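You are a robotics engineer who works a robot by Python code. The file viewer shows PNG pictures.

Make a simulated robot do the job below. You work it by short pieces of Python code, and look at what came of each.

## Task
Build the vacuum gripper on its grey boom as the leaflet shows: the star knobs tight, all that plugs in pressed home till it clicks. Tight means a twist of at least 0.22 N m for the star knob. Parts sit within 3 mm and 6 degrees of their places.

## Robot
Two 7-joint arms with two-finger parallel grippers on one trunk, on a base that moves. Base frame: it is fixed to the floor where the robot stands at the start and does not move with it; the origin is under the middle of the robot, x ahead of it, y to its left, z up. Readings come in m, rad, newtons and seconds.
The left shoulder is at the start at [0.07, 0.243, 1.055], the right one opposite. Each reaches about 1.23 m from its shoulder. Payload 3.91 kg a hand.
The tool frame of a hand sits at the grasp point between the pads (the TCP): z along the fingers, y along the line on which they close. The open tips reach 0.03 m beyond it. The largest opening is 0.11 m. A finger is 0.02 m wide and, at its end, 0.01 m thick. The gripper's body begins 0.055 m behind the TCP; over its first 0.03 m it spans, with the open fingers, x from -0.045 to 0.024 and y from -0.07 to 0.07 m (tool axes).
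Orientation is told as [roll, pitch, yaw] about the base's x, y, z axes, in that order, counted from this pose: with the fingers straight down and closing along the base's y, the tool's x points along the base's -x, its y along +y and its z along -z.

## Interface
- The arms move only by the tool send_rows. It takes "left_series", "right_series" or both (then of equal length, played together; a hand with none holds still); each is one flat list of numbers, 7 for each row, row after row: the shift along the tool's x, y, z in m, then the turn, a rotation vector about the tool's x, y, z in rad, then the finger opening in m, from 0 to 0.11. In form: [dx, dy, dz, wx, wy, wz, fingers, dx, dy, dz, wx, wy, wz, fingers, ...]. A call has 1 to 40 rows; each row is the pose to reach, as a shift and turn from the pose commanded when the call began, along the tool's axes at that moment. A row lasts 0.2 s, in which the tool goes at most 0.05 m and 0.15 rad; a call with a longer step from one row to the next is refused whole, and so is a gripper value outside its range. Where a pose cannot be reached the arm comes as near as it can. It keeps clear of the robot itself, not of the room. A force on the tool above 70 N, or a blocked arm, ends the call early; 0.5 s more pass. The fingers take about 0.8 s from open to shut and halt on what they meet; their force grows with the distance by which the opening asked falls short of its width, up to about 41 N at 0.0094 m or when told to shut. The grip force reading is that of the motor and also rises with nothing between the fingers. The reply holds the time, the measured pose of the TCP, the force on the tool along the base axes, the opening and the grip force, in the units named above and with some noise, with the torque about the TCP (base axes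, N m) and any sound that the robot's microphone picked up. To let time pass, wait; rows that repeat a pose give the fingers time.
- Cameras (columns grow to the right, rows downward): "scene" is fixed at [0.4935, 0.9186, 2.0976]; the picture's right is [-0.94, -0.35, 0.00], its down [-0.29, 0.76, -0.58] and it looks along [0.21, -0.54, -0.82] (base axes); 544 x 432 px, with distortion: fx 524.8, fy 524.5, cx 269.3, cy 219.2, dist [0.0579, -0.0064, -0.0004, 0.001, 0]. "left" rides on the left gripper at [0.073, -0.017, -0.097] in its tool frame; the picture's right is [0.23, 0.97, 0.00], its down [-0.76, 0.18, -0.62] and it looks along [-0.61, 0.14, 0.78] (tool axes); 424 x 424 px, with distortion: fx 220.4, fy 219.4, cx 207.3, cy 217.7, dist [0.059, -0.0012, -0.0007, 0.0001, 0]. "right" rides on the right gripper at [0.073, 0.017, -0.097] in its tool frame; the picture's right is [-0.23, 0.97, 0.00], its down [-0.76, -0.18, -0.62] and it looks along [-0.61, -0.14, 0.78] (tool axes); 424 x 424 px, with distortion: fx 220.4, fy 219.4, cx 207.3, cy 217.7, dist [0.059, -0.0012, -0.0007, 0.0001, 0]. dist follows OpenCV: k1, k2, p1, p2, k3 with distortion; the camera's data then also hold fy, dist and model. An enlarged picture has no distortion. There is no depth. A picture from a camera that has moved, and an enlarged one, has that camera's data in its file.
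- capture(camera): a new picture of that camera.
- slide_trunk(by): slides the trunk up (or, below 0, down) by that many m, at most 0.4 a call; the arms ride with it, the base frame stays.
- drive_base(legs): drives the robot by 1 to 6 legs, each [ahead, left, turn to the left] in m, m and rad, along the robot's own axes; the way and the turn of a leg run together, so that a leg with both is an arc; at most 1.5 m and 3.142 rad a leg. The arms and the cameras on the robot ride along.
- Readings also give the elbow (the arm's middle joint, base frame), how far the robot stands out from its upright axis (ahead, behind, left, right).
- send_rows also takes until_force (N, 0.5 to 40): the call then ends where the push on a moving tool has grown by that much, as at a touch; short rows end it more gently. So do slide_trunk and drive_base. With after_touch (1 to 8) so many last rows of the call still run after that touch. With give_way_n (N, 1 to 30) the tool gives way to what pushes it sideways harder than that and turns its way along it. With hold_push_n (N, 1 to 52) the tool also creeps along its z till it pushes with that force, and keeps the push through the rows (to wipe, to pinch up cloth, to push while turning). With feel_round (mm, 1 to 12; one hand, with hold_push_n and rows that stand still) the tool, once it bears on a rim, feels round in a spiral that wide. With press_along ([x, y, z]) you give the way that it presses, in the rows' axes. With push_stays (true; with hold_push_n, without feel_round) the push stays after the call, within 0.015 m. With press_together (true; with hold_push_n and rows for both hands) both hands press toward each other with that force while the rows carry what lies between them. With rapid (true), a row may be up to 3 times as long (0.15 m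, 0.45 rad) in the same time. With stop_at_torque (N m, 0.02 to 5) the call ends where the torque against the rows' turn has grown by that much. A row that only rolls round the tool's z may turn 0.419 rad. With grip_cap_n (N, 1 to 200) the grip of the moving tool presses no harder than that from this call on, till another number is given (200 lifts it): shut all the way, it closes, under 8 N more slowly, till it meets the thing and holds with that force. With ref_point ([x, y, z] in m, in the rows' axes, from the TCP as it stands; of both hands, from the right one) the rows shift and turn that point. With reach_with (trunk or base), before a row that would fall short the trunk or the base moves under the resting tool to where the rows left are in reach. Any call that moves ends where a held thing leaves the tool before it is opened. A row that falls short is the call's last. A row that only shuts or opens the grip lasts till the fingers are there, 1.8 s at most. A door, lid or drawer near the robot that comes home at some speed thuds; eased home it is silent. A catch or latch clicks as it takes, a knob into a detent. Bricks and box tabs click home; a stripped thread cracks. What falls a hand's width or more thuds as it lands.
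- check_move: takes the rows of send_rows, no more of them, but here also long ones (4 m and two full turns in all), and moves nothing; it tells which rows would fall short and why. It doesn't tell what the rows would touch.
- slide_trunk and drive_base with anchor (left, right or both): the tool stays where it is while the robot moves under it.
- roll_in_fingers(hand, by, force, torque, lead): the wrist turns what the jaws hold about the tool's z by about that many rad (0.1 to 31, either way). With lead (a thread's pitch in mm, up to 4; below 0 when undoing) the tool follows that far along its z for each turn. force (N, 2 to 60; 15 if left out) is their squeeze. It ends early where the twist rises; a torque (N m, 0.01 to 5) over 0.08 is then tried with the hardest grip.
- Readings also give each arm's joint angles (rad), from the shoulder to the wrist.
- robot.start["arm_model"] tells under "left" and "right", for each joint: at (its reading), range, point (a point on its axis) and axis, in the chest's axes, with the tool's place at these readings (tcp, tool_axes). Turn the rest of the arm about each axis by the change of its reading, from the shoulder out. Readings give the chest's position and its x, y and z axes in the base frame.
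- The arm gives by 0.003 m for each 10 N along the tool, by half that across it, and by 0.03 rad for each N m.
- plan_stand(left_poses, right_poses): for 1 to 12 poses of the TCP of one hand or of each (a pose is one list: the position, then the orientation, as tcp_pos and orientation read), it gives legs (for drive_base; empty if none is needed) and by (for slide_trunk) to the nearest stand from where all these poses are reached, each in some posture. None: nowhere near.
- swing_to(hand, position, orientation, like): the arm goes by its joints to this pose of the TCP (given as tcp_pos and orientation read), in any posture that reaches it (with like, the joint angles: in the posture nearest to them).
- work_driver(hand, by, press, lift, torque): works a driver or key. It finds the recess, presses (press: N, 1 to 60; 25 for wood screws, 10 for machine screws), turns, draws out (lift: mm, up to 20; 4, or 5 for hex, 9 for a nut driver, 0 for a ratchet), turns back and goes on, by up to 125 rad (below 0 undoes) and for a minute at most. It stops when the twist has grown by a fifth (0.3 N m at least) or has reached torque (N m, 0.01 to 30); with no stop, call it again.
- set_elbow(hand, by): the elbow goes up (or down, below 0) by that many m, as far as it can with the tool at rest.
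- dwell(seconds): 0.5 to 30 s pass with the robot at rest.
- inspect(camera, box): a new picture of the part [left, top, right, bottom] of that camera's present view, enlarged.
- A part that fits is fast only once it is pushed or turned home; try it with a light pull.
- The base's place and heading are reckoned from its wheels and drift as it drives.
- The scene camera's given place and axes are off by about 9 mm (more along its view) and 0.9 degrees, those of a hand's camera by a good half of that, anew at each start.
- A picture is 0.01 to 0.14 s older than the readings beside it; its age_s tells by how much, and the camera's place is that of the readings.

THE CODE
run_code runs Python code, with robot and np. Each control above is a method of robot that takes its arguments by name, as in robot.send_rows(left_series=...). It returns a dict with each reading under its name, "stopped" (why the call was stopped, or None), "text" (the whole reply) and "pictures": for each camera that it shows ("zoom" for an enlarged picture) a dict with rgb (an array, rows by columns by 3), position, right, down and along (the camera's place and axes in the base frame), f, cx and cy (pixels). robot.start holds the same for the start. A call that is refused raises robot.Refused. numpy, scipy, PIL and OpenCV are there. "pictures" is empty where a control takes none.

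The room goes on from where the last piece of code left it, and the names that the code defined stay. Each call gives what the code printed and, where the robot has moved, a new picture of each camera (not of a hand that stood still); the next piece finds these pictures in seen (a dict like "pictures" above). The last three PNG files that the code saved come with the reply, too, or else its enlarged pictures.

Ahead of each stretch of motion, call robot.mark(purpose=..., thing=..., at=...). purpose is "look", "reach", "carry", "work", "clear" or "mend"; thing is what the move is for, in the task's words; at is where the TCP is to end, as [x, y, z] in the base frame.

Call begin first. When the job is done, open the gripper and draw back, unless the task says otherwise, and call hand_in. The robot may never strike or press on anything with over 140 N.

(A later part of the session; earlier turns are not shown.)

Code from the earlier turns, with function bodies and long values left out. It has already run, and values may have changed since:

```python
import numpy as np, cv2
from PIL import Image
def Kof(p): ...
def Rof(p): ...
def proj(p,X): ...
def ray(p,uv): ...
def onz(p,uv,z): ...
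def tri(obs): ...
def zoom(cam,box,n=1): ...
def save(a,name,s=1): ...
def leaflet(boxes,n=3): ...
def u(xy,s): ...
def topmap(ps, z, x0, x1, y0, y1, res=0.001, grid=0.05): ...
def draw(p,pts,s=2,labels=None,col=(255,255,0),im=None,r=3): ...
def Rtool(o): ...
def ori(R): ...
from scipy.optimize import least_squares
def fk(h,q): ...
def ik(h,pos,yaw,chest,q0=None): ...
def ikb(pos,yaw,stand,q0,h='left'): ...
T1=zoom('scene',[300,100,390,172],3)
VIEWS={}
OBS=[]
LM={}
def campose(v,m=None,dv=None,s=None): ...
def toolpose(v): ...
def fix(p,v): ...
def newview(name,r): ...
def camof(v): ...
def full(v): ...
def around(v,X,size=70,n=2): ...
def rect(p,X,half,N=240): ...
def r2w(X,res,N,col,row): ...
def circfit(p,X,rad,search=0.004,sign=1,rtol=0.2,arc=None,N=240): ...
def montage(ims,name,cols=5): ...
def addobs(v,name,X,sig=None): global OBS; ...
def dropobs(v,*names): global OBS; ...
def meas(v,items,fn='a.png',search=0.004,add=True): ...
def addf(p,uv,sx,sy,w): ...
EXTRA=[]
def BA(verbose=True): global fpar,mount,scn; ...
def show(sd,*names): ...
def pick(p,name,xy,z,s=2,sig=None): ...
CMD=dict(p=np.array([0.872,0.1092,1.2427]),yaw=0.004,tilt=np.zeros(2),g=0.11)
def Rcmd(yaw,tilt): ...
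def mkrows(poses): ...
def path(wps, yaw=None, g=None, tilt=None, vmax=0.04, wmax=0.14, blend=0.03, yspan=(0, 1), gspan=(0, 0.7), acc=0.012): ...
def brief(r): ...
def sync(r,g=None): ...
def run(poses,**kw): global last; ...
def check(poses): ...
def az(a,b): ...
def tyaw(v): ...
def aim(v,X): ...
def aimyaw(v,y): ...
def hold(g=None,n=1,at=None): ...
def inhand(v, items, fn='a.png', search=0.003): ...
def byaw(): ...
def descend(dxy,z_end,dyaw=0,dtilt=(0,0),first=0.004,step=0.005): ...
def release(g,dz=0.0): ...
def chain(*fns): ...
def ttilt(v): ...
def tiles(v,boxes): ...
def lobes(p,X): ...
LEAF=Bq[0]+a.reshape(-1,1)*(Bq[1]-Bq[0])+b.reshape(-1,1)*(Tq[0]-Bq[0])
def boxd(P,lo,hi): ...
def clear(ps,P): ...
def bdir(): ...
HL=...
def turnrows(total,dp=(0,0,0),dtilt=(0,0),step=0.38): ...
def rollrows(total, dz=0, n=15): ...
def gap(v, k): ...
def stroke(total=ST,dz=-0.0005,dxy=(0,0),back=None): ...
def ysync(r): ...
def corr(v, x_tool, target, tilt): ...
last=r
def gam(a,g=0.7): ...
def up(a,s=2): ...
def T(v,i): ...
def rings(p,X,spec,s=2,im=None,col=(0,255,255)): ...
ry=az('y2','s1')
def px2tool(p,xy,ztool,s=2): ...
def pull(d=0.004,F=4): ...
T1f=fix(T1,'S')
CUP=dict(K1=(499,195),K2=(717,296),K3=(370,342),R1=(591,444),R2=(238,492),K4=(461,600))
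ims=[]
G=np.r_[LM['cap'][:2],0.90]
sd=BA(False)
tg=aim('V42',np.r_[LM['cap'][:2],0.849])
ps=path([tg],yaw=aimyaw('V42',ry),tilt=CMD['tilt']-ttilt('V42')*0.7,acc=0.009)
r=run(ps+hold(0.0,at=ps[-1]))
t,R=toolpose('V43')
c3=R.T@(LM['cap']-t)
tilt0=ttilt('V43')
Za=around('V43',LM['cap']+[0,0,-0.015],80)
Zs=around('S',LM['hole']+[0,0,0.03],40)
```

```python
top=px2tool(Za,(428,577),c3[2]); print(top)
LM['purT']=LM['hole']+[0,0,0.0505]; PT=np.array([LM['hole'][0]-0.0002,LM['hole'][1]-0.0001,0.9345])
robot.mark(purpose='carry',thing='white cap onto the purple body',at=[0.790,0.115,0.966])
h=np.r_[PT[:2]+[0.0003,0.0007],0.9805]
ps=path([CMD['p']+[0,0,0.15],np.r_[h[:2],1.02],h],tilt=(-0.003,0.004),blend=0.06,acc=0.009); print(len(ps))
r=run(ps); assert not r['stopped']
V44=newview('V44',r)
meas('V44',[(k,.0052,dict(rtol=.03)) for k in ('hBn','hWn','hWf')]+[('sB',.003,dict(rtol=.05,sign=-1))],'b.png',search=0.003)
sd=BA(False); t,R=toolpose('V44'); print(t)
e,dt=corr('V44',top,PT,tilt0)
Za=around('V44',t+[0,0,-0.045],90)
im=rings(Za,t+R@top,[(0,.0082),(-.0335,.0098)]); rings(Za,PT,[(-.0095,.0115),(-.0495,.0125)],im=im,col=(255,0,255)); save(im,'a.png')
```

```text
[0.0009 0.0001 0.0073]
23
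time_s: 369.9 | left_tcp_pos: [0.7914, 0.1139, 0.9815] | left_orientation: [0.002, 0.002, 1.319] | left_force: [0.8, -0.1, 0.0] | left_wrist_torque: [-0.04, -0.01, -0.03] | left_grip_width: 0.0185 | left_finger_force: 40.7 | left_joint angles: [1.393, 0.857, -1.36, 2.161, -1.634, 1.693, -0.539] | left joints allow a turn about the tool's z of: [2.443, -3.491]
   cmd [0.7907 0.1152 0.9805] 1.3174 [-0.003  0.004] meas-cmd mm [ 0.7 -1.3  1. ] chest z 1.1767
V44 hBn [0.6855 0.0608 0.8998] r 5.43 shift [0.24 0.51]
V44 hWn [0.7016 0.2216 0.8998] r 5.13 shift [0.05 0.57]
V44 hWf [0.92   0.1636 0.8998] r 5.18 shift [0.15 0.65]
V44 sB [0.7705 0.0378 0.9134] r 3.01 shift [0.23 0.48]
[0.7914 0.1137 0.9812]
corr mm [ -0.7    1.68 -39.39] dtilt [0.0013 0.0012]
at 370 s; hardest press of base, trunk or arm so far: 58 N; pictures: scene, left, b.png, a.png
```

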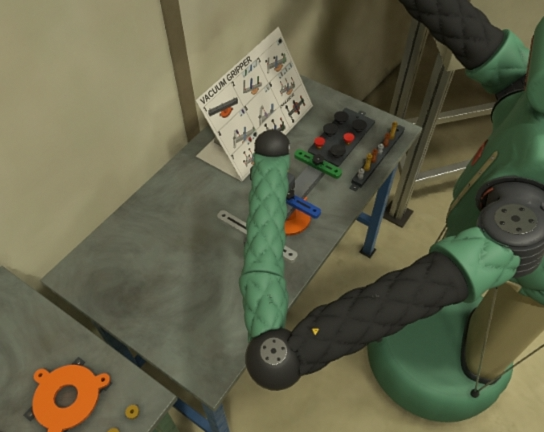

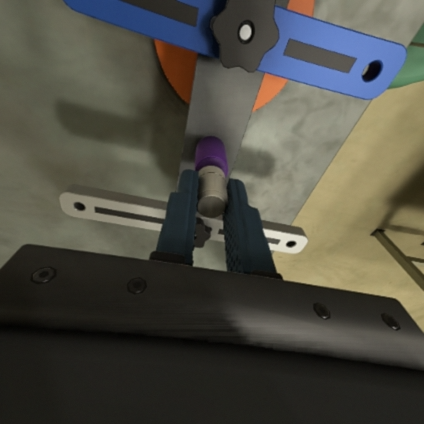

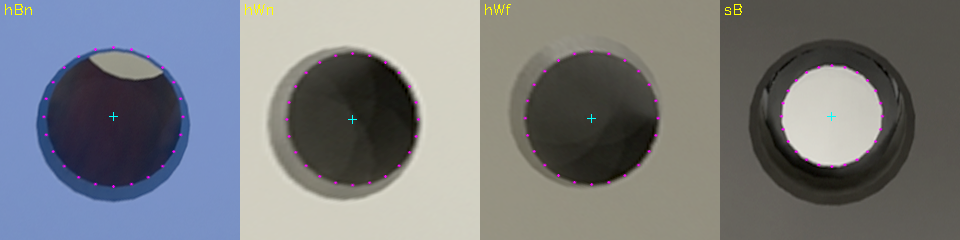

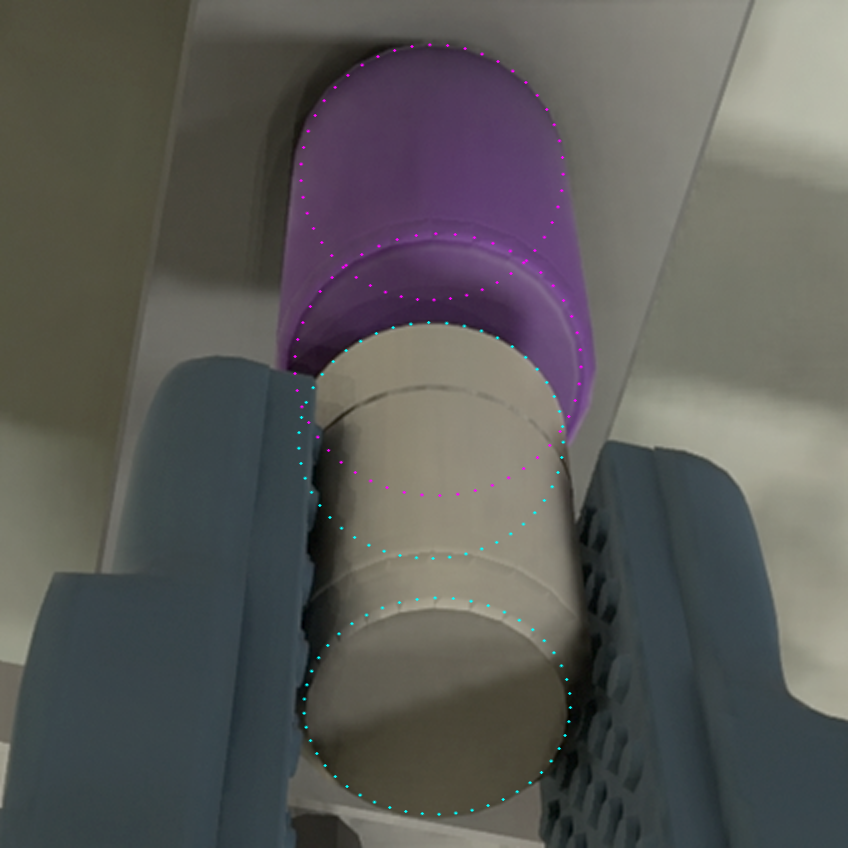

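```python
r=run(descend(e[:2],0.961,dtilt=dt,first=0.002,step=0.003),until_force=8)
V45=newview('V45',r); t,R=toolpose('V45'); print(t,ttilt('V45'))
Za=around('V45',t+[0,0,-0.045],90)
im=rings(Za,t+R@top,[(0,.0082),(-.0335,.0098)]); rings(Za,PT,[(-.0095,.0115),(-.0495,.0125)],im=im,col=(255,0,255)); save(im,'a.png')
```

```text
time_s: 371.9 | left_tcp_pos: [0.7905, 0.1155, 0.9673] | left_orientation: [0.002, 0.0, 1.317] | left_force: [0.6, 1.2, 1.4] | left_wrist_torque: [0.05, 0.03, -0.02] | left_grip_width: 0.0185 | left_finger_force: 41.0 | left_joint angles: [1.374, 0.862, -1.37, 2.161, -1.656, 1.682, -0.546] | left joints allow a turn about the tool's z of: [2.443, -3.491] | heard: snap | stopped in row 7 (left hand): the force on the tool changed by as much as was asked; the commanded pose now lies on the row's line, as far along as the tool got
   cmd [0.7905 0.1155 0.9673] 1.317 [0.0005 0.0019] meas-cmd mm [0. 0. 0.] chest z 1.1767
[0.7909 0.1151 0.967 ] [0.0004 0.0018]
at 372 s; hardest press of base, trunk or arm so far: 58 N; pictures: scene, left, a.png
```

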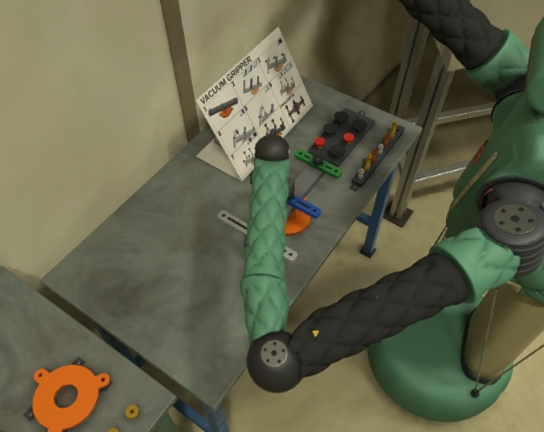

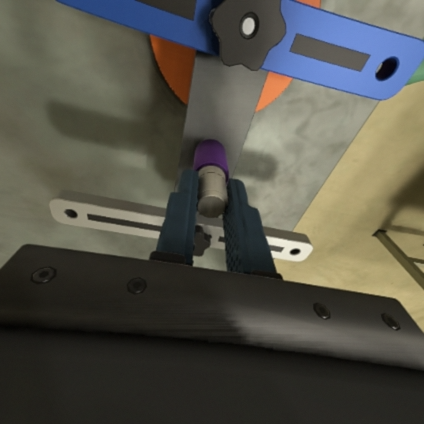

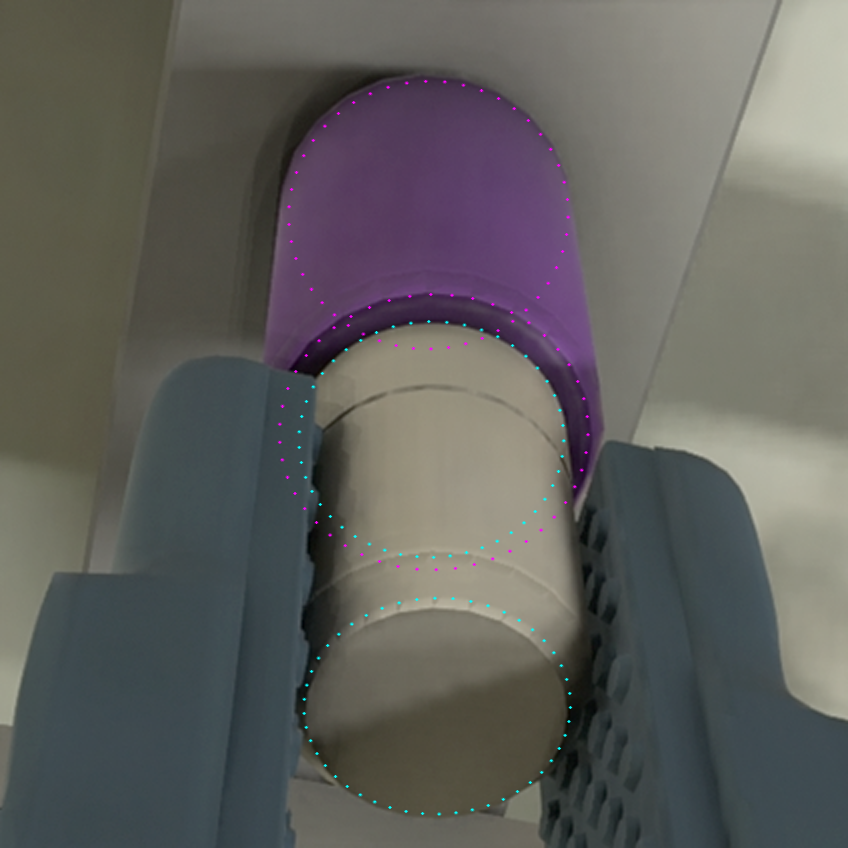

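```python
def locate(v):
    ob=[o for o in OBS if o[0]==v]; X=np.array([LM[o[1]] for o in ob]); n=np.array([o[2] for o in ob])
    def f(d):
        t,R=campose(v,None,d); c=(X-t)@R
        return np.r_[((c[:,:2]/c[:,2:]-n)/0.001).ravel(),d/np.array([.0006]*3+[.0012]*3)]
    VIEWS[v]['d']=least_squares(f,np.zeros(6),x_scale=1e-3).x; print('   located',v,np.round(VIEWS[v]['d']*1e3,2))
nv=[45]
def view(r=None):
    nv[0]+=1; v='V%d'%nv[0]; newview(v,r or last); return v
def cylpts(x,y,r,z0,z1):
    a,z=np.meshgrid(np.linspace(0,2*np.pi,16,endpoint=False),np.linspace(z0,z1,6)); return np.c_[x+r*np.cos(a.ravel()),y+r*np.sin(a.ravel()),z.ravel()]
OBST={'pur':cylpts(*LM['hole'][:2],.0125,.885,.96)}
for k in 'WBG': OBST['k'+k]=cylpts(*LM['s'+k][:2],.019,.9,.917)
for k in ('s1','y1','o1','s2','o2','y2'): OBST[k]=cylpts(*LM[k][:2],.009,.82,LM[k][2]); LM['c'+k]=LM[k]-[0,0,0.0097]
for k in ('K1','K2','K3','K4','R1','R2'): OBST[k]=cylpts(*LM[k][:2],.025 if k[0]=='K' else .017,.83,.8385)
for k in 'WBG': OBST['bar'+k]=np.array([LM['s'+k]*[1,1,0]+a*bdir()+b*np.cross([0,0,1],bdir())+[0,0,.9006] for a in np.linspace(-HL[k]-.017,HL[k]+.017,30) for b in (-.015,0,.015)])
def dense(ps):
    out=[]; prev=(CMD['p'],CMD['yaw'],CMD['tilt'],CMD['g'])
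    for q in ps:
        for f in (0.25,0.5,0.75,1): out.append((prev[0]+(q[0]-prev[0])*f,prev[1]+(q[1]-prev[1])*f,q[2],q[3]))
        prev=q
    return out
def room(ps,skip=(),held=None,w=None):
    # least gaps of fingers, body, camera and the held part (radius, tool z of its foot) to each thing
    res={}; ps=dense(ps)
    for k,P in list(OBST.items())+[('leaf',LEAF[::7])]:
        if k in skip: continue
        m=1
        for p,y,tl,g in ps:
            g=w or g; Q=(P-p)@Rcmd(y,tl); A=Q.copy(); A[:,1]=np.abs(A[:,1])
            d=[boxd(A,[-.01,g/2,0.003],[.01,g/2+.012,.03]),boxd(A,[-.012,g/2,-.055],[.012,g/2+.022,.003]),boxd(Q,[-.045,-.07,-.15],[.024,.07,-.055]),boxd(Q,[.03,-.045,-.13],[.105,.015,-.075])]
            if held: d.append(boxd(Q,[-held[0],-held[0],0],[held[0],held[0],held[1]]))
            m=min(m,min(d))
        res[k]=m
    print('   room mm',{k:round(v*1e3) for k,v in res.items() if v<0.025}); return min(res.values())
robot.mark(purpose='work',thing='light pull on the white cap',at=[0.790,0.115,0.967])
r=pull(); assert r['stopped']
robot.mark(purpose='clear',thing='white cap',at=[0.790,0.115,0.967])
r=run(release(0.04))
ZS=0.8545
robot.mark(purpose='reach',thing='silver stem',at=[0.602,-0.171,ZS])
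G=np.r_[LM['s1'][:2],ZS+0.028]
ps=path([CMD['p']+[0,0,0.05],np.r_[G[:2],0.975],G],yaw=ry,tilt=(-0.002,0.002),blend=0.035,acc=0.011); print(len(ps)); assert room(ps)>0.003
r=run(ps); assert not r['stopped']
v=view()
meas(v,[('cs1',.009,dict(sign=0,rtol=.03))],'b.png',search=0.0028)
Za=around(v,LM['s1']-[0,0,.02],80); save(rings(Za,LM['s1'],[(0,.0028),(-.0097,.009),(-.0157,.009),(-.031,.009),(-.041,.009)]),'a.png')
```

```text
time_s: 373.1 | left_tcp_pos: [0.7905, 0.1154, 0.9673] | left_orientation: [0.004, -0.001, 1.319] | left_force: [-0.9, 0.2, -2.5] | left_wrist_torque: [0.05, 0.02, 0.02] | left_grip_width: 0.0185 | left_finger_force: 40.7 | left_joint angles: [1.375, 0.86, -1.37, 2.161, -1.656, 1.684, -0.546] | left joints allow a turn about the tool's z of: [2.443, -3.491] | stopped in row 3 (left hand): the force on the tool changed by as much as was asked; the commanded pose now lies on the row's line, as far along as the tool got
   cmd [0.7905 0.1154 0.9673] 1.319 [0.002  0.0036] meas-cmd mm [0. 0. 0.] chest z 1.1767
   rose mm 0.0
time_s: 373.8 | left_tcp_pos: [0.7908, 0.114, 0.9686] | left_orientation: [0.006, -0.001, 1.318] | left_force: [0.4, 0.5, 0.1] | left_mean force: [0.45, 1.11, -0.53] | left_wrist_torque: [0.0, 0.01, 0.01] | left_grip_width: 0.0405 | left_finger_force: 0.0 | left_joint angles: [1.375, 0.859, -1.37, 2.162, -1.655, 1.686, -0.543] | left joints allow a turn about the tool's z of: [2.443, -3.491]
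   cmd [0.7905 0.1154 0.9673] 1.319 [0.002  0.0036] meas-cmd mm [ 0.3 -1.4  1.3] chest z 1.1768
16
   room mm {'pur': 7, 's1': 11}
time_s: 378.1 | left_tcp_pos: [0.6023, -0.1695, 0.8838] | left_orientation: [-0.002, 0.0, 1.318] | left_force: [-0.5, -1.0, 0.6] | left_wrist_torque: [0.02, 0.04, -0.01] | left_grip_width: 0.0405 | left_finger_force: 0.1 | left_joint angles: [1.299, 0.281, -1.567, 2.243, -1.833, 1.677, 0.12] | left joints allow a turn about the tool's z of: [3.142, -2.967]
   cmd [ 0.6019 -0.1709  0.8825] 1.3148 [-0.002  0.002] meas-cmd mm [0.4 1.4 1.3] chest z 1.175
V46 cs1 [ 0.6022 -0.1694  0.8499] r 9.09 shift [0.28 1.52]
at 378 s; hardest press of base, trunk or arm so far: 58 N; pictures: scene, left, b.png, a.png
```

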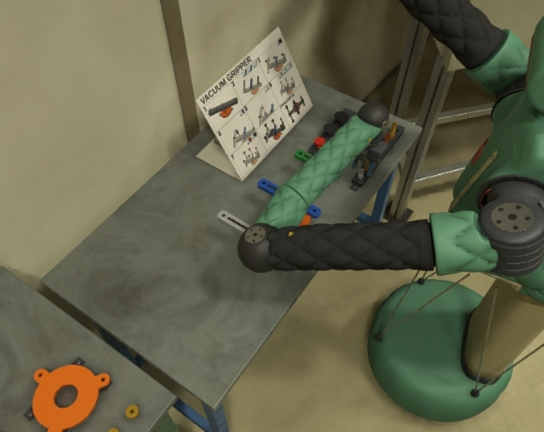

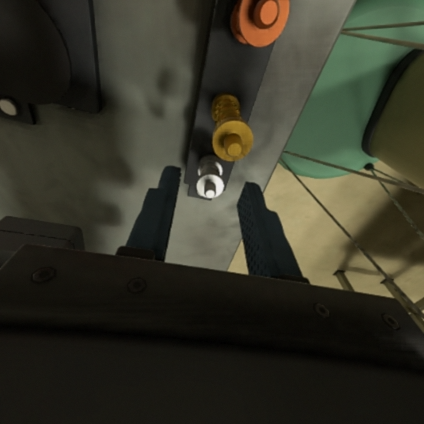

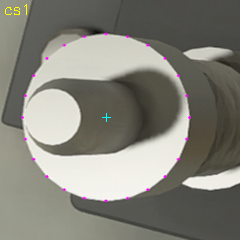

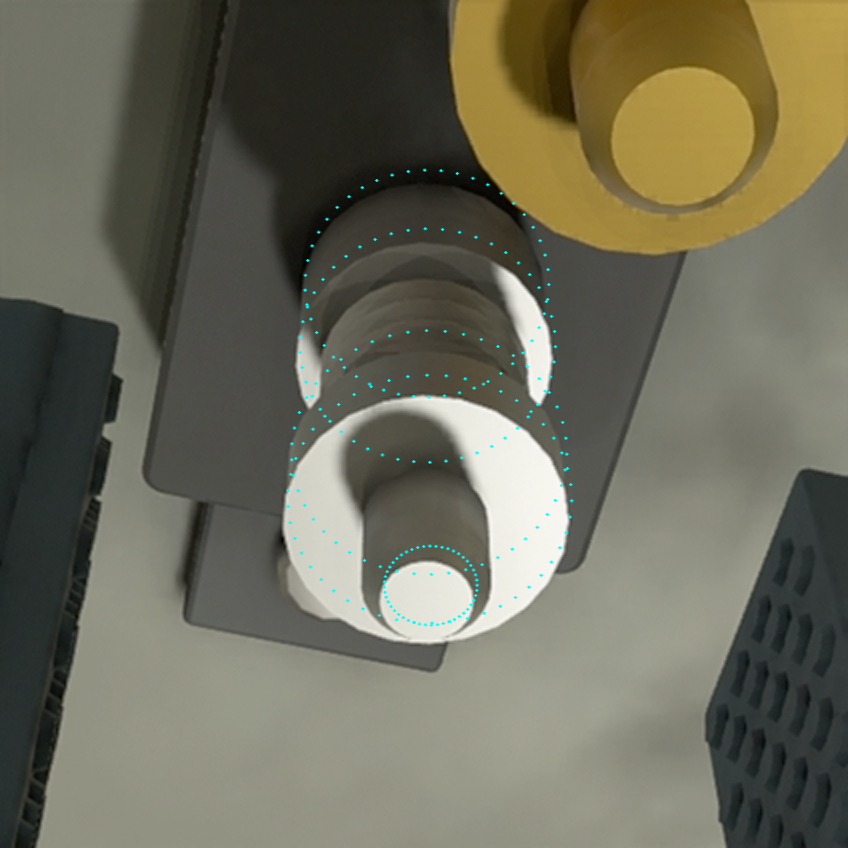

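```python
dropobs(v,'cs1'); pick(Za,'s1',(427,601),0); pick(Za,'y1',(683,136),0)
sd=BA(False); show(sd,'s1','y1'); print(VIEWS[v]['d'])
for k in ('s1','y1','o1','s2','o2','y2'): LM['c'+k]=LM[k]-[0,0,0.009]
STEMH=dict(s=0.041,o=0.055,y=0.071)
def grasp_stem(k,v):
    global HELD
    tg=aim(v,np.r_[LM[k][:2],ZS])
    ps=path([tg],yaw=aimyaw(v,ry),tilt=CMD['tilt']-ttilt(v)*0.7,acc=0.008)
    r=run(ps+hold(0.0,at=ps[-1])); assert not r['stopped']
    w=view(); t,R=toolpose(w); c3=R.T@(LM['c'+k]-t); print('  expected',np.round(c3*1e3,2),'tilt',ttilt(w))
    Hh=inhand(w,[('C',.009,[c3[0],0,c3[2]],dict(sign=0,rtol=.03))],'b.png',search=0.002)
    HELD=dict(k=k,c=Hh['C'],tilt=ttilt(w),foot=Hh['C'][2]+STEMH[k[0]]-0.009); del OBST[k]
    Za=around(w,t+R@(Hh['C']+[0,0,0.012]),110); save(rings(Za,t+R@Hh['C'],[(0.009,.0028),(0,.009),(0.009-STEMH[k[0]],.009)]),'a.png')
    print(HELD)
grasp_stem('s1',v)
```

```text
s1 [ 0.6021 -0.1707  0.8599] [0.3 0.3 0.8]
y1 [ 0.5915 -0.2113  0.8897] [0.3 0.3 0.8]
[-0.     -0.0005 -0.0002  0.      0.      0.0001]
time_s: 379.7 | left_tcp_pos: [0.6013, -0.1693, 0.8544] | left_orientation: [0.002, 0.001, 1.308] | left_force: [0.5, -0.1, 0.2] | left_wrist_torque: [-0.02, -0.01, -0.02] | left_grip_width: 0.0171 | left_finger_force: 40.5 | left_joint angles: [1.272, 0.286, -1.604, 2.227, -1.878, 1.655, 0.096] | left joints allow a turn about the tool's z of: [3.142, -2.967]
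   cmd [ 0.6022 -0.1706  0.8543] 1.3112 [-0.0014  0.0032] meas-cmd mm [-0.9  1.3  0.1] chest z 1.175
  expected [ 0.49 -0.69  3.39] tilt [0.0006 0.0026]
V47 C [ 0.6013 -0.1706  0.8509] r 9.03 shift [-0.09 -0.06]
  tool C [0.57 0.08 3.39]
{'k': 's1', 'c': array([0.0006, 0.0001, 0.0034]), 'tilt': array([0.0006, 0.0026]), 'foot': np.float64(0.035389267049519696)}
at 380 s; hardest press of base, trunk or arm so far: 58 N; pictures: scene, left, b.png, a.png
```

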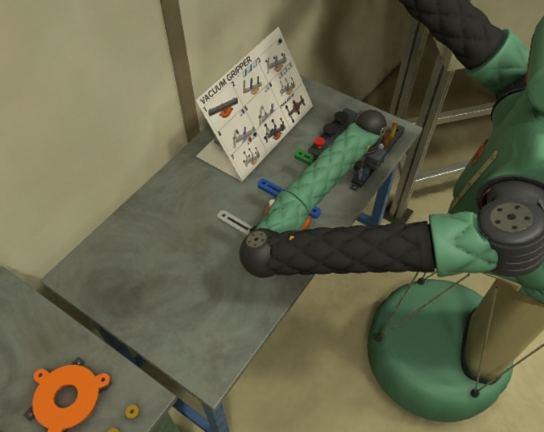

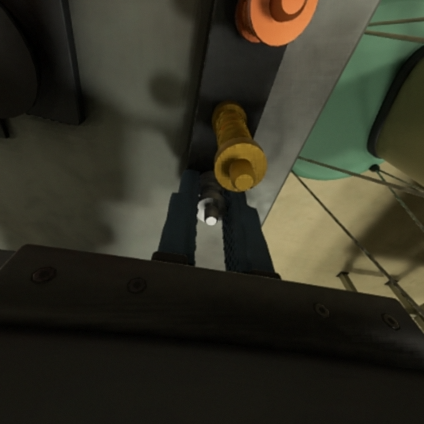

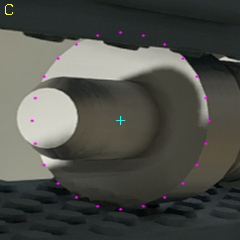

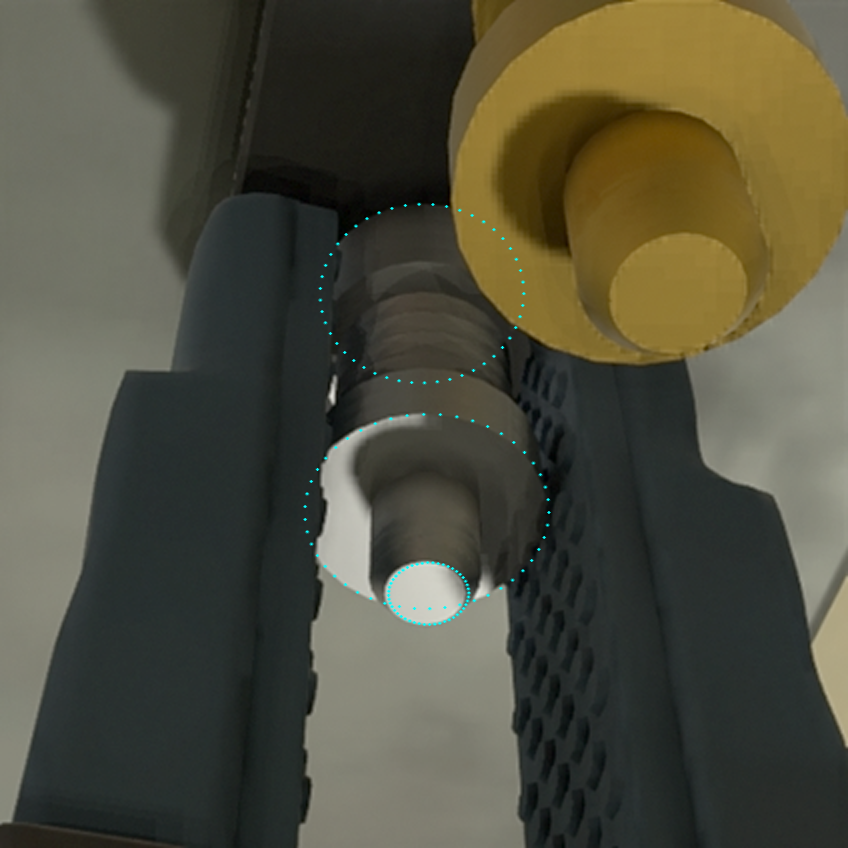

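```python
NAME=dict(s='silver stem',y='yellow stem',o='orange stem'); BARN=dict(W='white bar',B='blue bar',G='green bar')
def carry_stem(h,ztr=1.0,via=None,off=(0,0)):
    k=HELD['k']; zh=0.9006+0.022+HELD['foot']
    R2=Rcmd(CMD['yaw'],HELD['tilt']); xy=(LM[h]-R2@HELD['c'])[:2]+np.array(off)
    robot.mark(purpose='carry',thing=NAME[k[0]]+' into the '+BARN[h[1]],at=[float(xy[0]),float(xy[1]),float(0.9006+HELD['foot'])])
    ps=path([np.r_[CMD['p'][:2],ztr]]+(via or [])+[np.r_[xy,ztr],np.r_[xy,zh]],blend=0.05,acc=0.009); print(len(ps))
    assert room(ps,skip=('bar'+h[1],),held=(.009,HELD['foot']+.014),w=0.018)>0.004
    r=run(ps); assert not r['stopped']
    return look_hole(h)
def look_hole(h):
    v=view(); t,R=toolpose(v); cam=full(v)['position']-LM[h]
    meas(v,[(h,.0052,dict(rtol=0,arc=(np.arctan2(cam[1],cam[0]),1.3),sign=1))],'b.png',search=0.003)
    locate(v); t,R=toolpose(v); c=HELD['c']
    e,dt=corr(v,c,LM[h],HELD['tilt'])
    Za=around(v,t+R@np.array([0,0,0.03]),110)
    Rp=R@Rcmd(tyaw(v),HELD['tilt']).T # lean of the part
    im=rings(Za,t+R@c,[(0.009,.0028),(0,.009)]); rings(Za,t+R@c+Rp@np.array([0,0,c[2]-HELD['foot']]),[(0,.009)],im=im); rings(Za,LM[h],[(0,.0052)],im=im,col=(255,0,255)); save(im,'a.png')
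    return v,e,dt
v,e,dt=carry_stem('hWf',ztr=1.015)
```

```text
21
   room mm {'y1': 23}
time_s: 384.4 | left_tcp_pos: [0.9199, 0.1656, 0.9581] | left_orientation: [0.002, 0.001, 1.308] | left_force: [-0.1, 0.5, -0.6] | left_wrist_torque: [-0.02, -0.01, 0.01] | left_grip_width: 0.0171 | left_finger_force: 41.0 | left_joint angles: [1.417, 0.833, -1.415, 1.866, -1.665, 1.635, -0.813] | left joints allow a turn about the tool's z of: [2.094, -3.84]
   cmd [0.9201 0.1635 0.958 ] 1.3112 [-0.0014  0.0032] meas-cmd mm [-0.2  2.1  0.1] chest z 1.1779
V48 hWf [0.9199 0.1632 0.8999] r 5.20 shift [0.05 0.17]
   located V48 [-0.05 -0.13 -0.06 -0.03  0.01 -0.  ]
corr mm [  0.79  -1.56 -54.68] dtilt [0.0006 0.0006]
at 384 s; hardest press of base, trunk or arm so far: 58 N; pictures: scene, left, b.png, a.png
```

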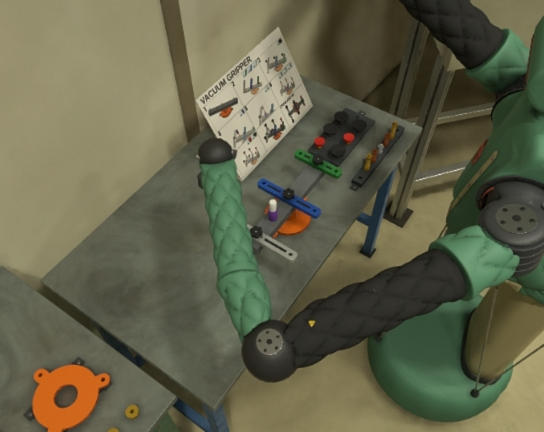

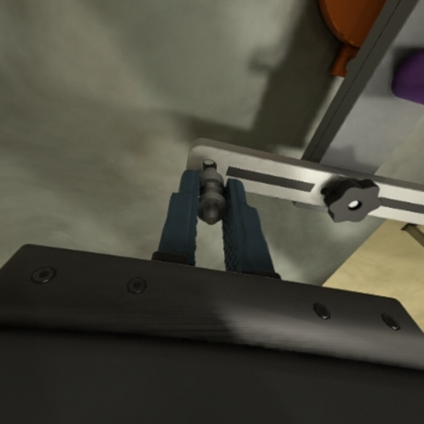

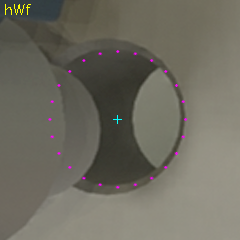

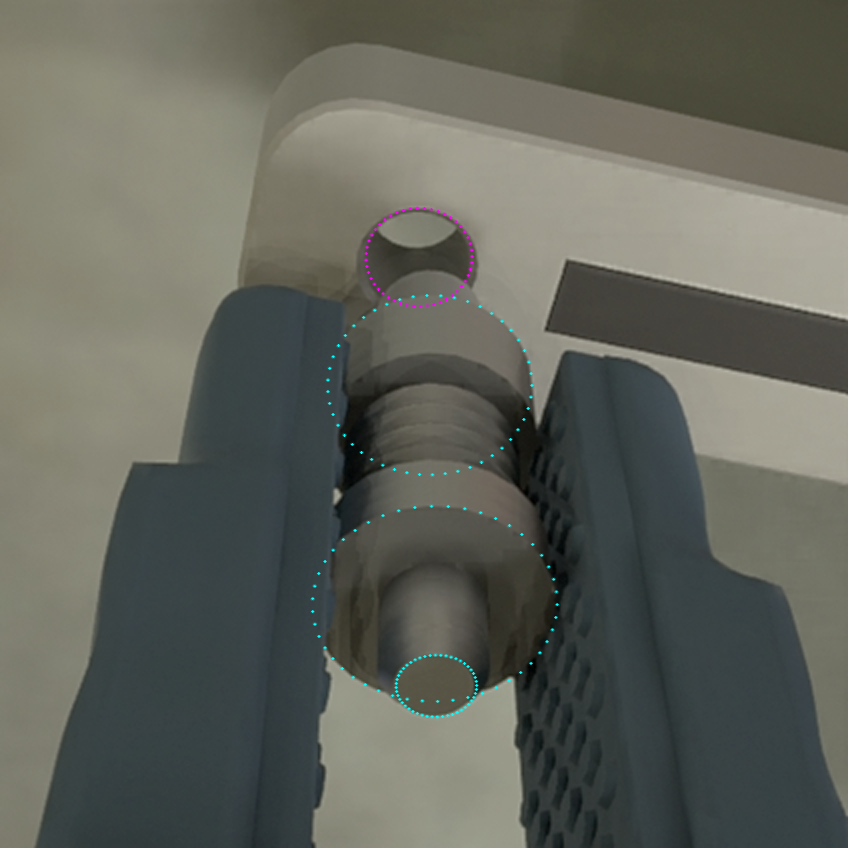

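```python
def insert(v,e,dt,zseat,F=8):
    dz=CMD['p'][2]-toolpose(v)[0][2]
    r=run(descend(e[:2],zseat+dz-0.005,dtilt=dt,first=0.003,step=0.004),until_force=F)
    print('   above seat mm',round((r['left_tcp_pos'][2]-zseat)*1e3,1),'heard',r.get('heard')); return r
r=insert(v,e,dt,0.9006+HELD['foot'])
```

```text
time_s: 385.9 | left_tcp_pos: [0.9209, 0.1636, 0.9472] | left_orientation: [0.002, 0.0, 1.308] | left_force: [0.9, 1.2, -1.5] | left_wrist_torque: [0.09, -0.06, 0.0] | left_grip_width: 0.0171 | left_finger_force: 41.0 | left_joint angles: [1.405, 0.829, -1.421, 1.862, -1.679, 1.628, -0.813] | left joints allow a turn about the tool's z of: [2.094, -3.84] | stopped in row 5 (left hand): the force on the tool changed by as much as was asked; the commanded pose now lies on the row's line, as far along as the tool got
   cmd [0.9209 0.1636 0.9472] 1.308 [0.0005 0.0019] meas-cmd mm [0. 0. 0.] chest z 1.1779
   above seat mm 11.2 heard None
at 386 s; hardest press of base, trunk or arm so far: 58 N; pictures: scene, left
```

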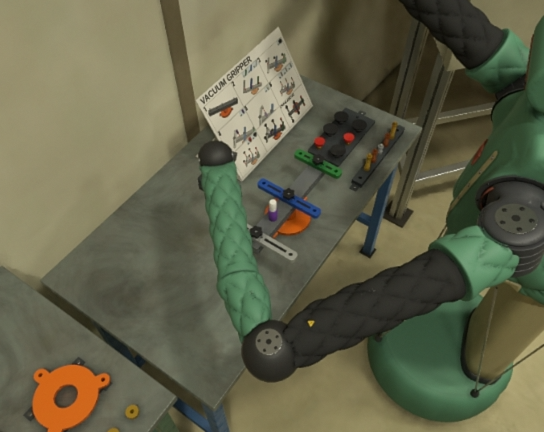

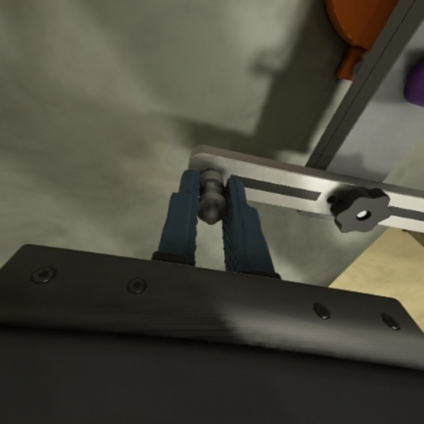

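```python
v0=v; v=view(); t,R=toolpose(v); c=HELD['c']
def slotpts(h):
    k=h[1]; d=(LM['s'+k]-LM[h])*[1,1,0]; d/=np.linalg.norm(d); n=np.cross([0,0,1],d)
    return d,n
Za=around(v,t+R@np.array([0,0,0.03]),110)
im=rings(Za,t+R@c,[(0.009,.0028),(0,.009),(c[2]-HELD['foot'],.009),(c[2]-HELD['foot']-0.012,.005)]); rings(Za,LM['hWf'],[(0,.0052),(0.0007,.006)],im=im,col=(255,0,255)); save(im,'a.png')
print(t,(LM['hWf']-(t+R@c))*1e3)
d,n=slotpts('hWf')
X=np.r_[(LM['hWf']+d*0.012)[:2],0.9007]
a,res=rect(fix(around(v,X,90),v),X,0.03,500); b,res=rect(full(v0),X,0.03,500)
montage([gam(a),gam(b)],'b.png')
```

```text
[0.9205 0.1632 0.9473] [ -0.3589   0.3077 -43.9681]
at 386 s; hardest press of base, trunk or arm so far: 58 N; pictures: a.png, b.png
```

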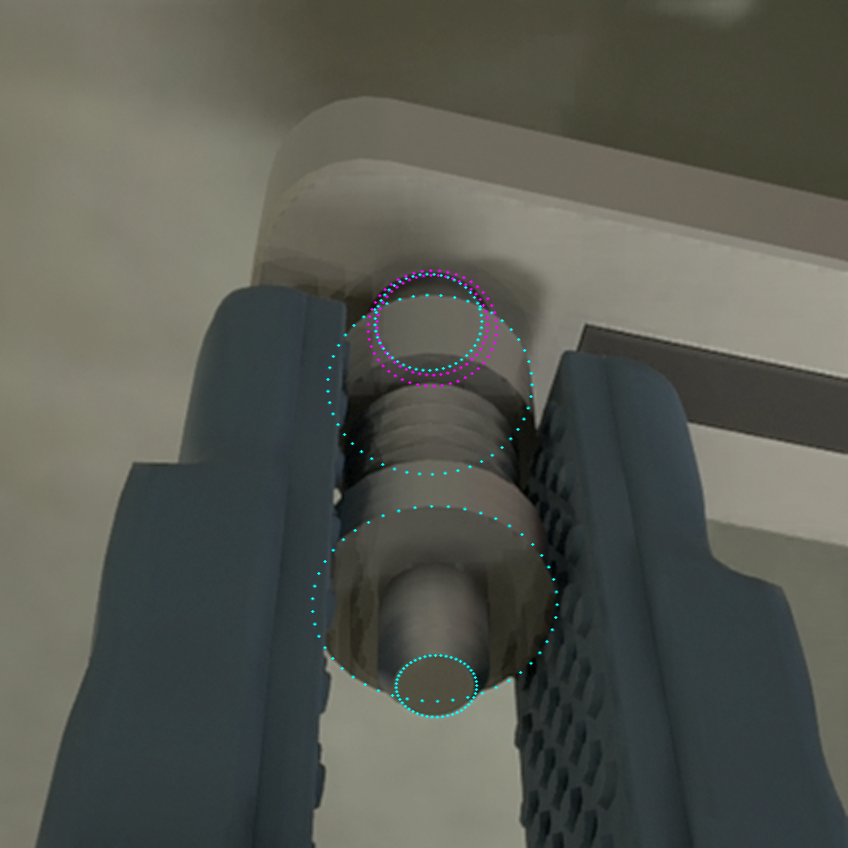

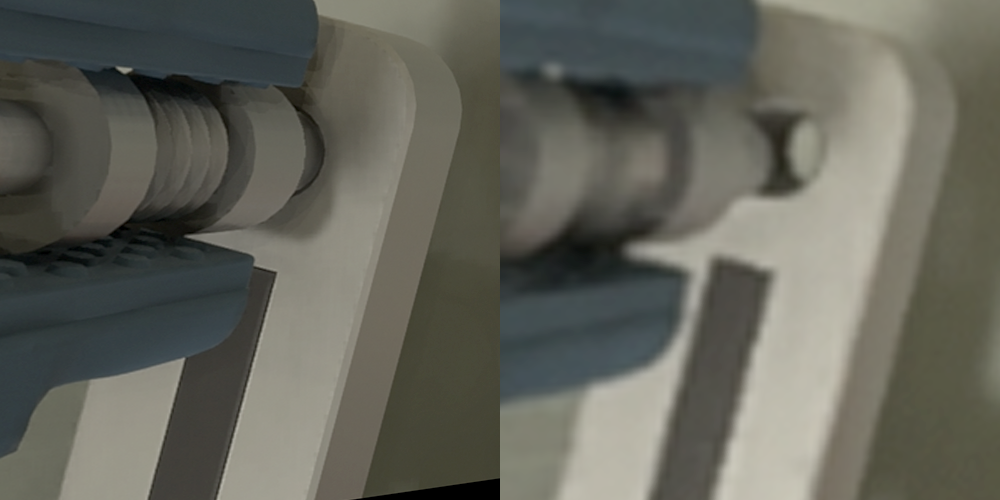

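```python
robot.mark(purpose='work',thing='press the silver stem home',at=[0.920,0.163,0.936])
r=run(hold(n=2),hold_push_n=14,feel_round=2)
print(round((r['left_tcp_pos'][2]-0.9006-HELD['foot'])*1e3,1))
```

```text
time_s: 388.5 | left_tcp_pos: [0.9198, 0.1636, 0.9361] | left_orientation: [0.001, 0.004, 1.31] | left_force: [0.6, -1.7, 0.9] | left_mean force: [-0.5, 1.95, 5.06] | left_wrist_torque: [0.01, -0.01, 0.0] | left_grip_width: 0.0171 | left_finger_force: 41.3 | left_joint angles: [1.389, 0.833, -1.422, 1.861, -1.689, 1.611, -0.819] | left joints allow a turn about the tool's z of: [2.094, -3.84] | the left tool went since the first touch: [0.0001, 0.0006, -0.0008] | heard: snap | stopped in row 2 (left hand): it sank and bears again, or is held from two sides; the commanded pose is now the measured one
   cmd [0.9198 0.1636 0.9361] 1.31 [-0.0036  0.002 ] meas-cmd mm [0. 0. 0.] chest z 1.1777
0.1
at 388 s; hardest press of base, trunk or arm so far: 58 N; pictures: scene, left
```

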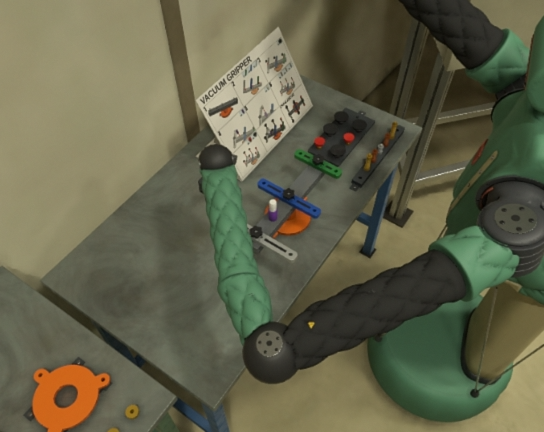

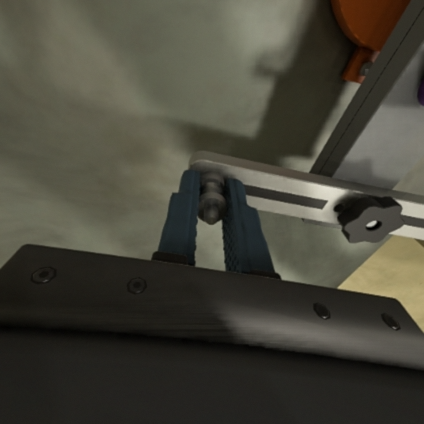

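```python
def finish_stem(h):
    k=HELD['k']; at=[float(x) for x in CMD['p']]
    robot.mark(purpose='work',thing='light pull on the '+NAME[k[0]],at=at)
    r=pull(); assert r['stopped']
    robot.mark(purpose='clear',thing=NAME[k[0]],at=at)
    r=run(release(0.04)); ztop=0.9006+STEMH[k[0]]
    OBST['t'+h]=cylpts(*LM[h][:2],.009,.9,ztop); LM['t'+h]=np.r_[LM[h][:2],ztop]; LM['ct'+h]=LM['t'+h]-[0,0,.009]
def reach_stem(k,ztr=1.0,ztr2=None,via=None):
    robot.mark(purpose='reach',thing=NAME[k[0]],at=[float(LM[k][0]),float(LM[k][1]),ZS])
    G=np.r_[LM[k][:2],ZS+0.028]
    ps=path([np.r_[CMD['p'][:2],ztr]]+(via or [])+[np.r_[G[:2],ztr2 or ztr],G],yaw=ry,tilt=(-0.002,0.002),blend=0.035,acc=0.011); print(len(ps)); assert room(ps)>0.005
    r=run(ps); assert not r['stopped']
    v=view(); meas(v,[('c'+k,.009,dict(sign=0,rtol=.02))],'c.png',search=0.0025); locate(v); OBS[:]=[o for o in OBS if not(o[0]==v and o[1]=='c'+k)]
    return v
finish_stem('hWf')
v=reach_stem('s2',1.0,0.975,via=[[0.86,0.03,1.0]])
```

```text
time_s: 389.6 | left_tcp_pos: [0.9198, 0.1636, 0.9361] | left_orientation: [0.001, 0.004, 1.31] | left_force: [1.8, -2.0, -2.2] | left_wrist_torque: [0.01, -0.06, -0.02] | left_grip_width: 0.0171 | left_finger_force: 41.0 | left_joint angles: [1.389, 0.833, -1.421, 1.862, -1.689, 1.611, -0.819] | left joints allow a turn about the tool's z of: [2.094, -3.84] | stopped in row 3 (left hand): the force on the tool changed by as much as was asked; the commanded pose now lies on the row's line, as far along as the tool got
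   cmd [0.9198 0.1636 0.9361] 1.31 [-0.0036  0.002 ] meas-cmd mm [0. 0. 0.] chest z 1.1779
   rose mm 0.0
time_s: 390.9 | left_tcp_pos: [0.9191, 0.1635, 0.9367] | left_orientation: [0.001, 0.004, 1.31] | left_force: [0.3, -0.5, -0.7] | left_mean force: [0.12, -0.48, -0.29] | left_wrist_torque: [-0.01, 0.0, 0.01] | left_grip_width: 0.0401 | left_finger_force: 0.0 | left_joint angles: [1.391, 0.831, -1.421, 1.861, -1.688, 1.613, -0.819] | left joints allow a turn about the tool's z of: [2.094, -3.84]
   cmd [0.9198 0.1636 0.9361] 1.31 [-0.0036  0.002 ] meas-cmd mm [-0.7 -0.1  0.6] chest z 1.1779
22
   room mm {'s2': 11, 'barW': 7, 'thWf': 11}
time_s: 395.9 | left_tcp_pos: [0.5707, -0.2935, 0.8824] | left_orientation: [0.001, 0.004, 1.31] | left_force: [-0.1, -0.2, -0.1] | left_wrist_torque: [0.03, -0.01, 0.0] | left_grip_width: 0.0401 | left_finger_force: 0.0 | left_joint angles: [1.34, 0.024, -1.614, 2.077, -1.806, 1.637, 0.213] | left joints allow a turn about the tool's z of: [3.142, -2.967]
   cmd [ 0.5705 -0.2925  0.8825] 1.3148 [-0.002  0.002] meas-cmd mm [ 0.2 -1.  -0.1] chest z 1.1772
V50 cs2 [ 0.57   -0.2933  0.8509] r 9.01 shift [-0.45 -0.81]
   located V50 [ 0.42  0.56  0.34  0.07 -0.05 -0.  ]
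at 396 s; hardest press of base, trunk or arm so far: 58 N; pictures: scene, left, c.png
```

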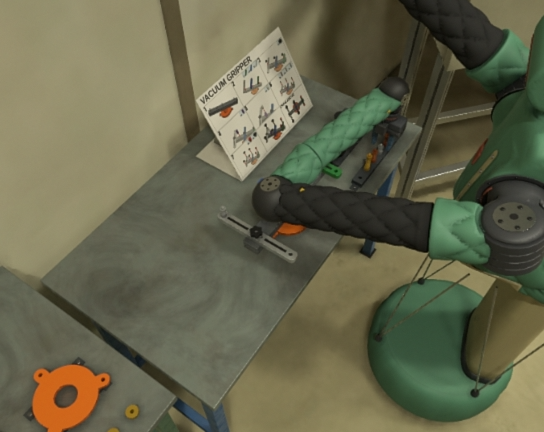

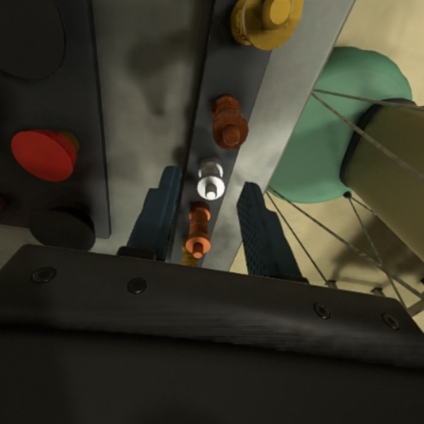

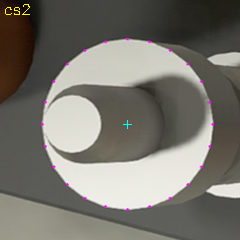

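```python
tiles(v,[[5,115,84,194],[20,185,99,264]]); VCUP=v
grasp_stem('s2',v)
a1=np.array(Image.open('a.png'))
v,e,dt=carry_stem('hWn',ztr=1.0)
montage([a1,np.array(Image.open('a.png'))],'a.png')
```

```text
time_s: 398.4 | left_tcp_pos: [0.5713, -0.2915, 0.8539] | left_orientation: [-0.003, -0.002, 1.319] | left_force: [-1.2, -2.4, 2.4] | left_wrist_torque: [-0.05, 0.04, 0.0] | left_grip_width: 0.0168 | left_finger_force: 41.3 | left_joint angles: [1.318, 0.03, -1.653, 2.068, -1.848, 1.616, 0.215] | left joints allow a turn about the tool's z of: [3.142, -2.967]
   cmd [ 0.5702 -0.2913  0.855 ] 1.3199 [0.0002 0.0001] meas-cmd mm [ 1.1 -0.2 -1.1] chest z 1.1772
  expected [0.79 0.27 2.88] tilt [ 0.0005 -0.0036]
V51 C [ 0.5708 -0.2921  0.8509] r 9.00 shift [0.07 0.47]
  tool C [0.31 0.05 2.88]
{'k': 's2', 'c': array([0.0003, 0.    , 0.0029]), 'tilt': array([ 0.0005, -0.0036]), 'foot': np.float64(0.034876194531031905)}
22
   room mm {'o1': 21, 'o2': 23}
time_s: 403.9 | left_tcp_pos: [0.7012, 0.2221, 0.9568] | left_orientation: [-0.003, 0.0, 1.319] | left_force: [0.5, 1.1, -0.3] | left_wrist_torque: [0.0, -0.01, -0.01] | left_grip_width: 0.0168 | left_finger_force: 41.8 | left_joint angles: [1.391, 1.154, -1.44, 2.365, -1.656, 1.595, -0.621] | left joints allow a turn about the tool's z of: [2.269, -3.491]
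   cmd [0.7017 0.2214 0.9575] 1.3199 [0.0002 0.0001] meas-cmd mm [-0.5  0.7 -0.7] chest z 1.1815
V52 hWn [0.7014 0.2207 0.8999] r 5.20 shift [-0.23 -0.41]
   located V52 [ 0.21  0.3   0.15  0.07 -0.05  0.  ]
corr mm [  0.3   -0.35 -54.76] dtilt [ 0.0014 -0.0005]
at 404 s; hardest press of base, trunk or arm so far: 58 N; pictures: scene, left, b.png, a.png
```

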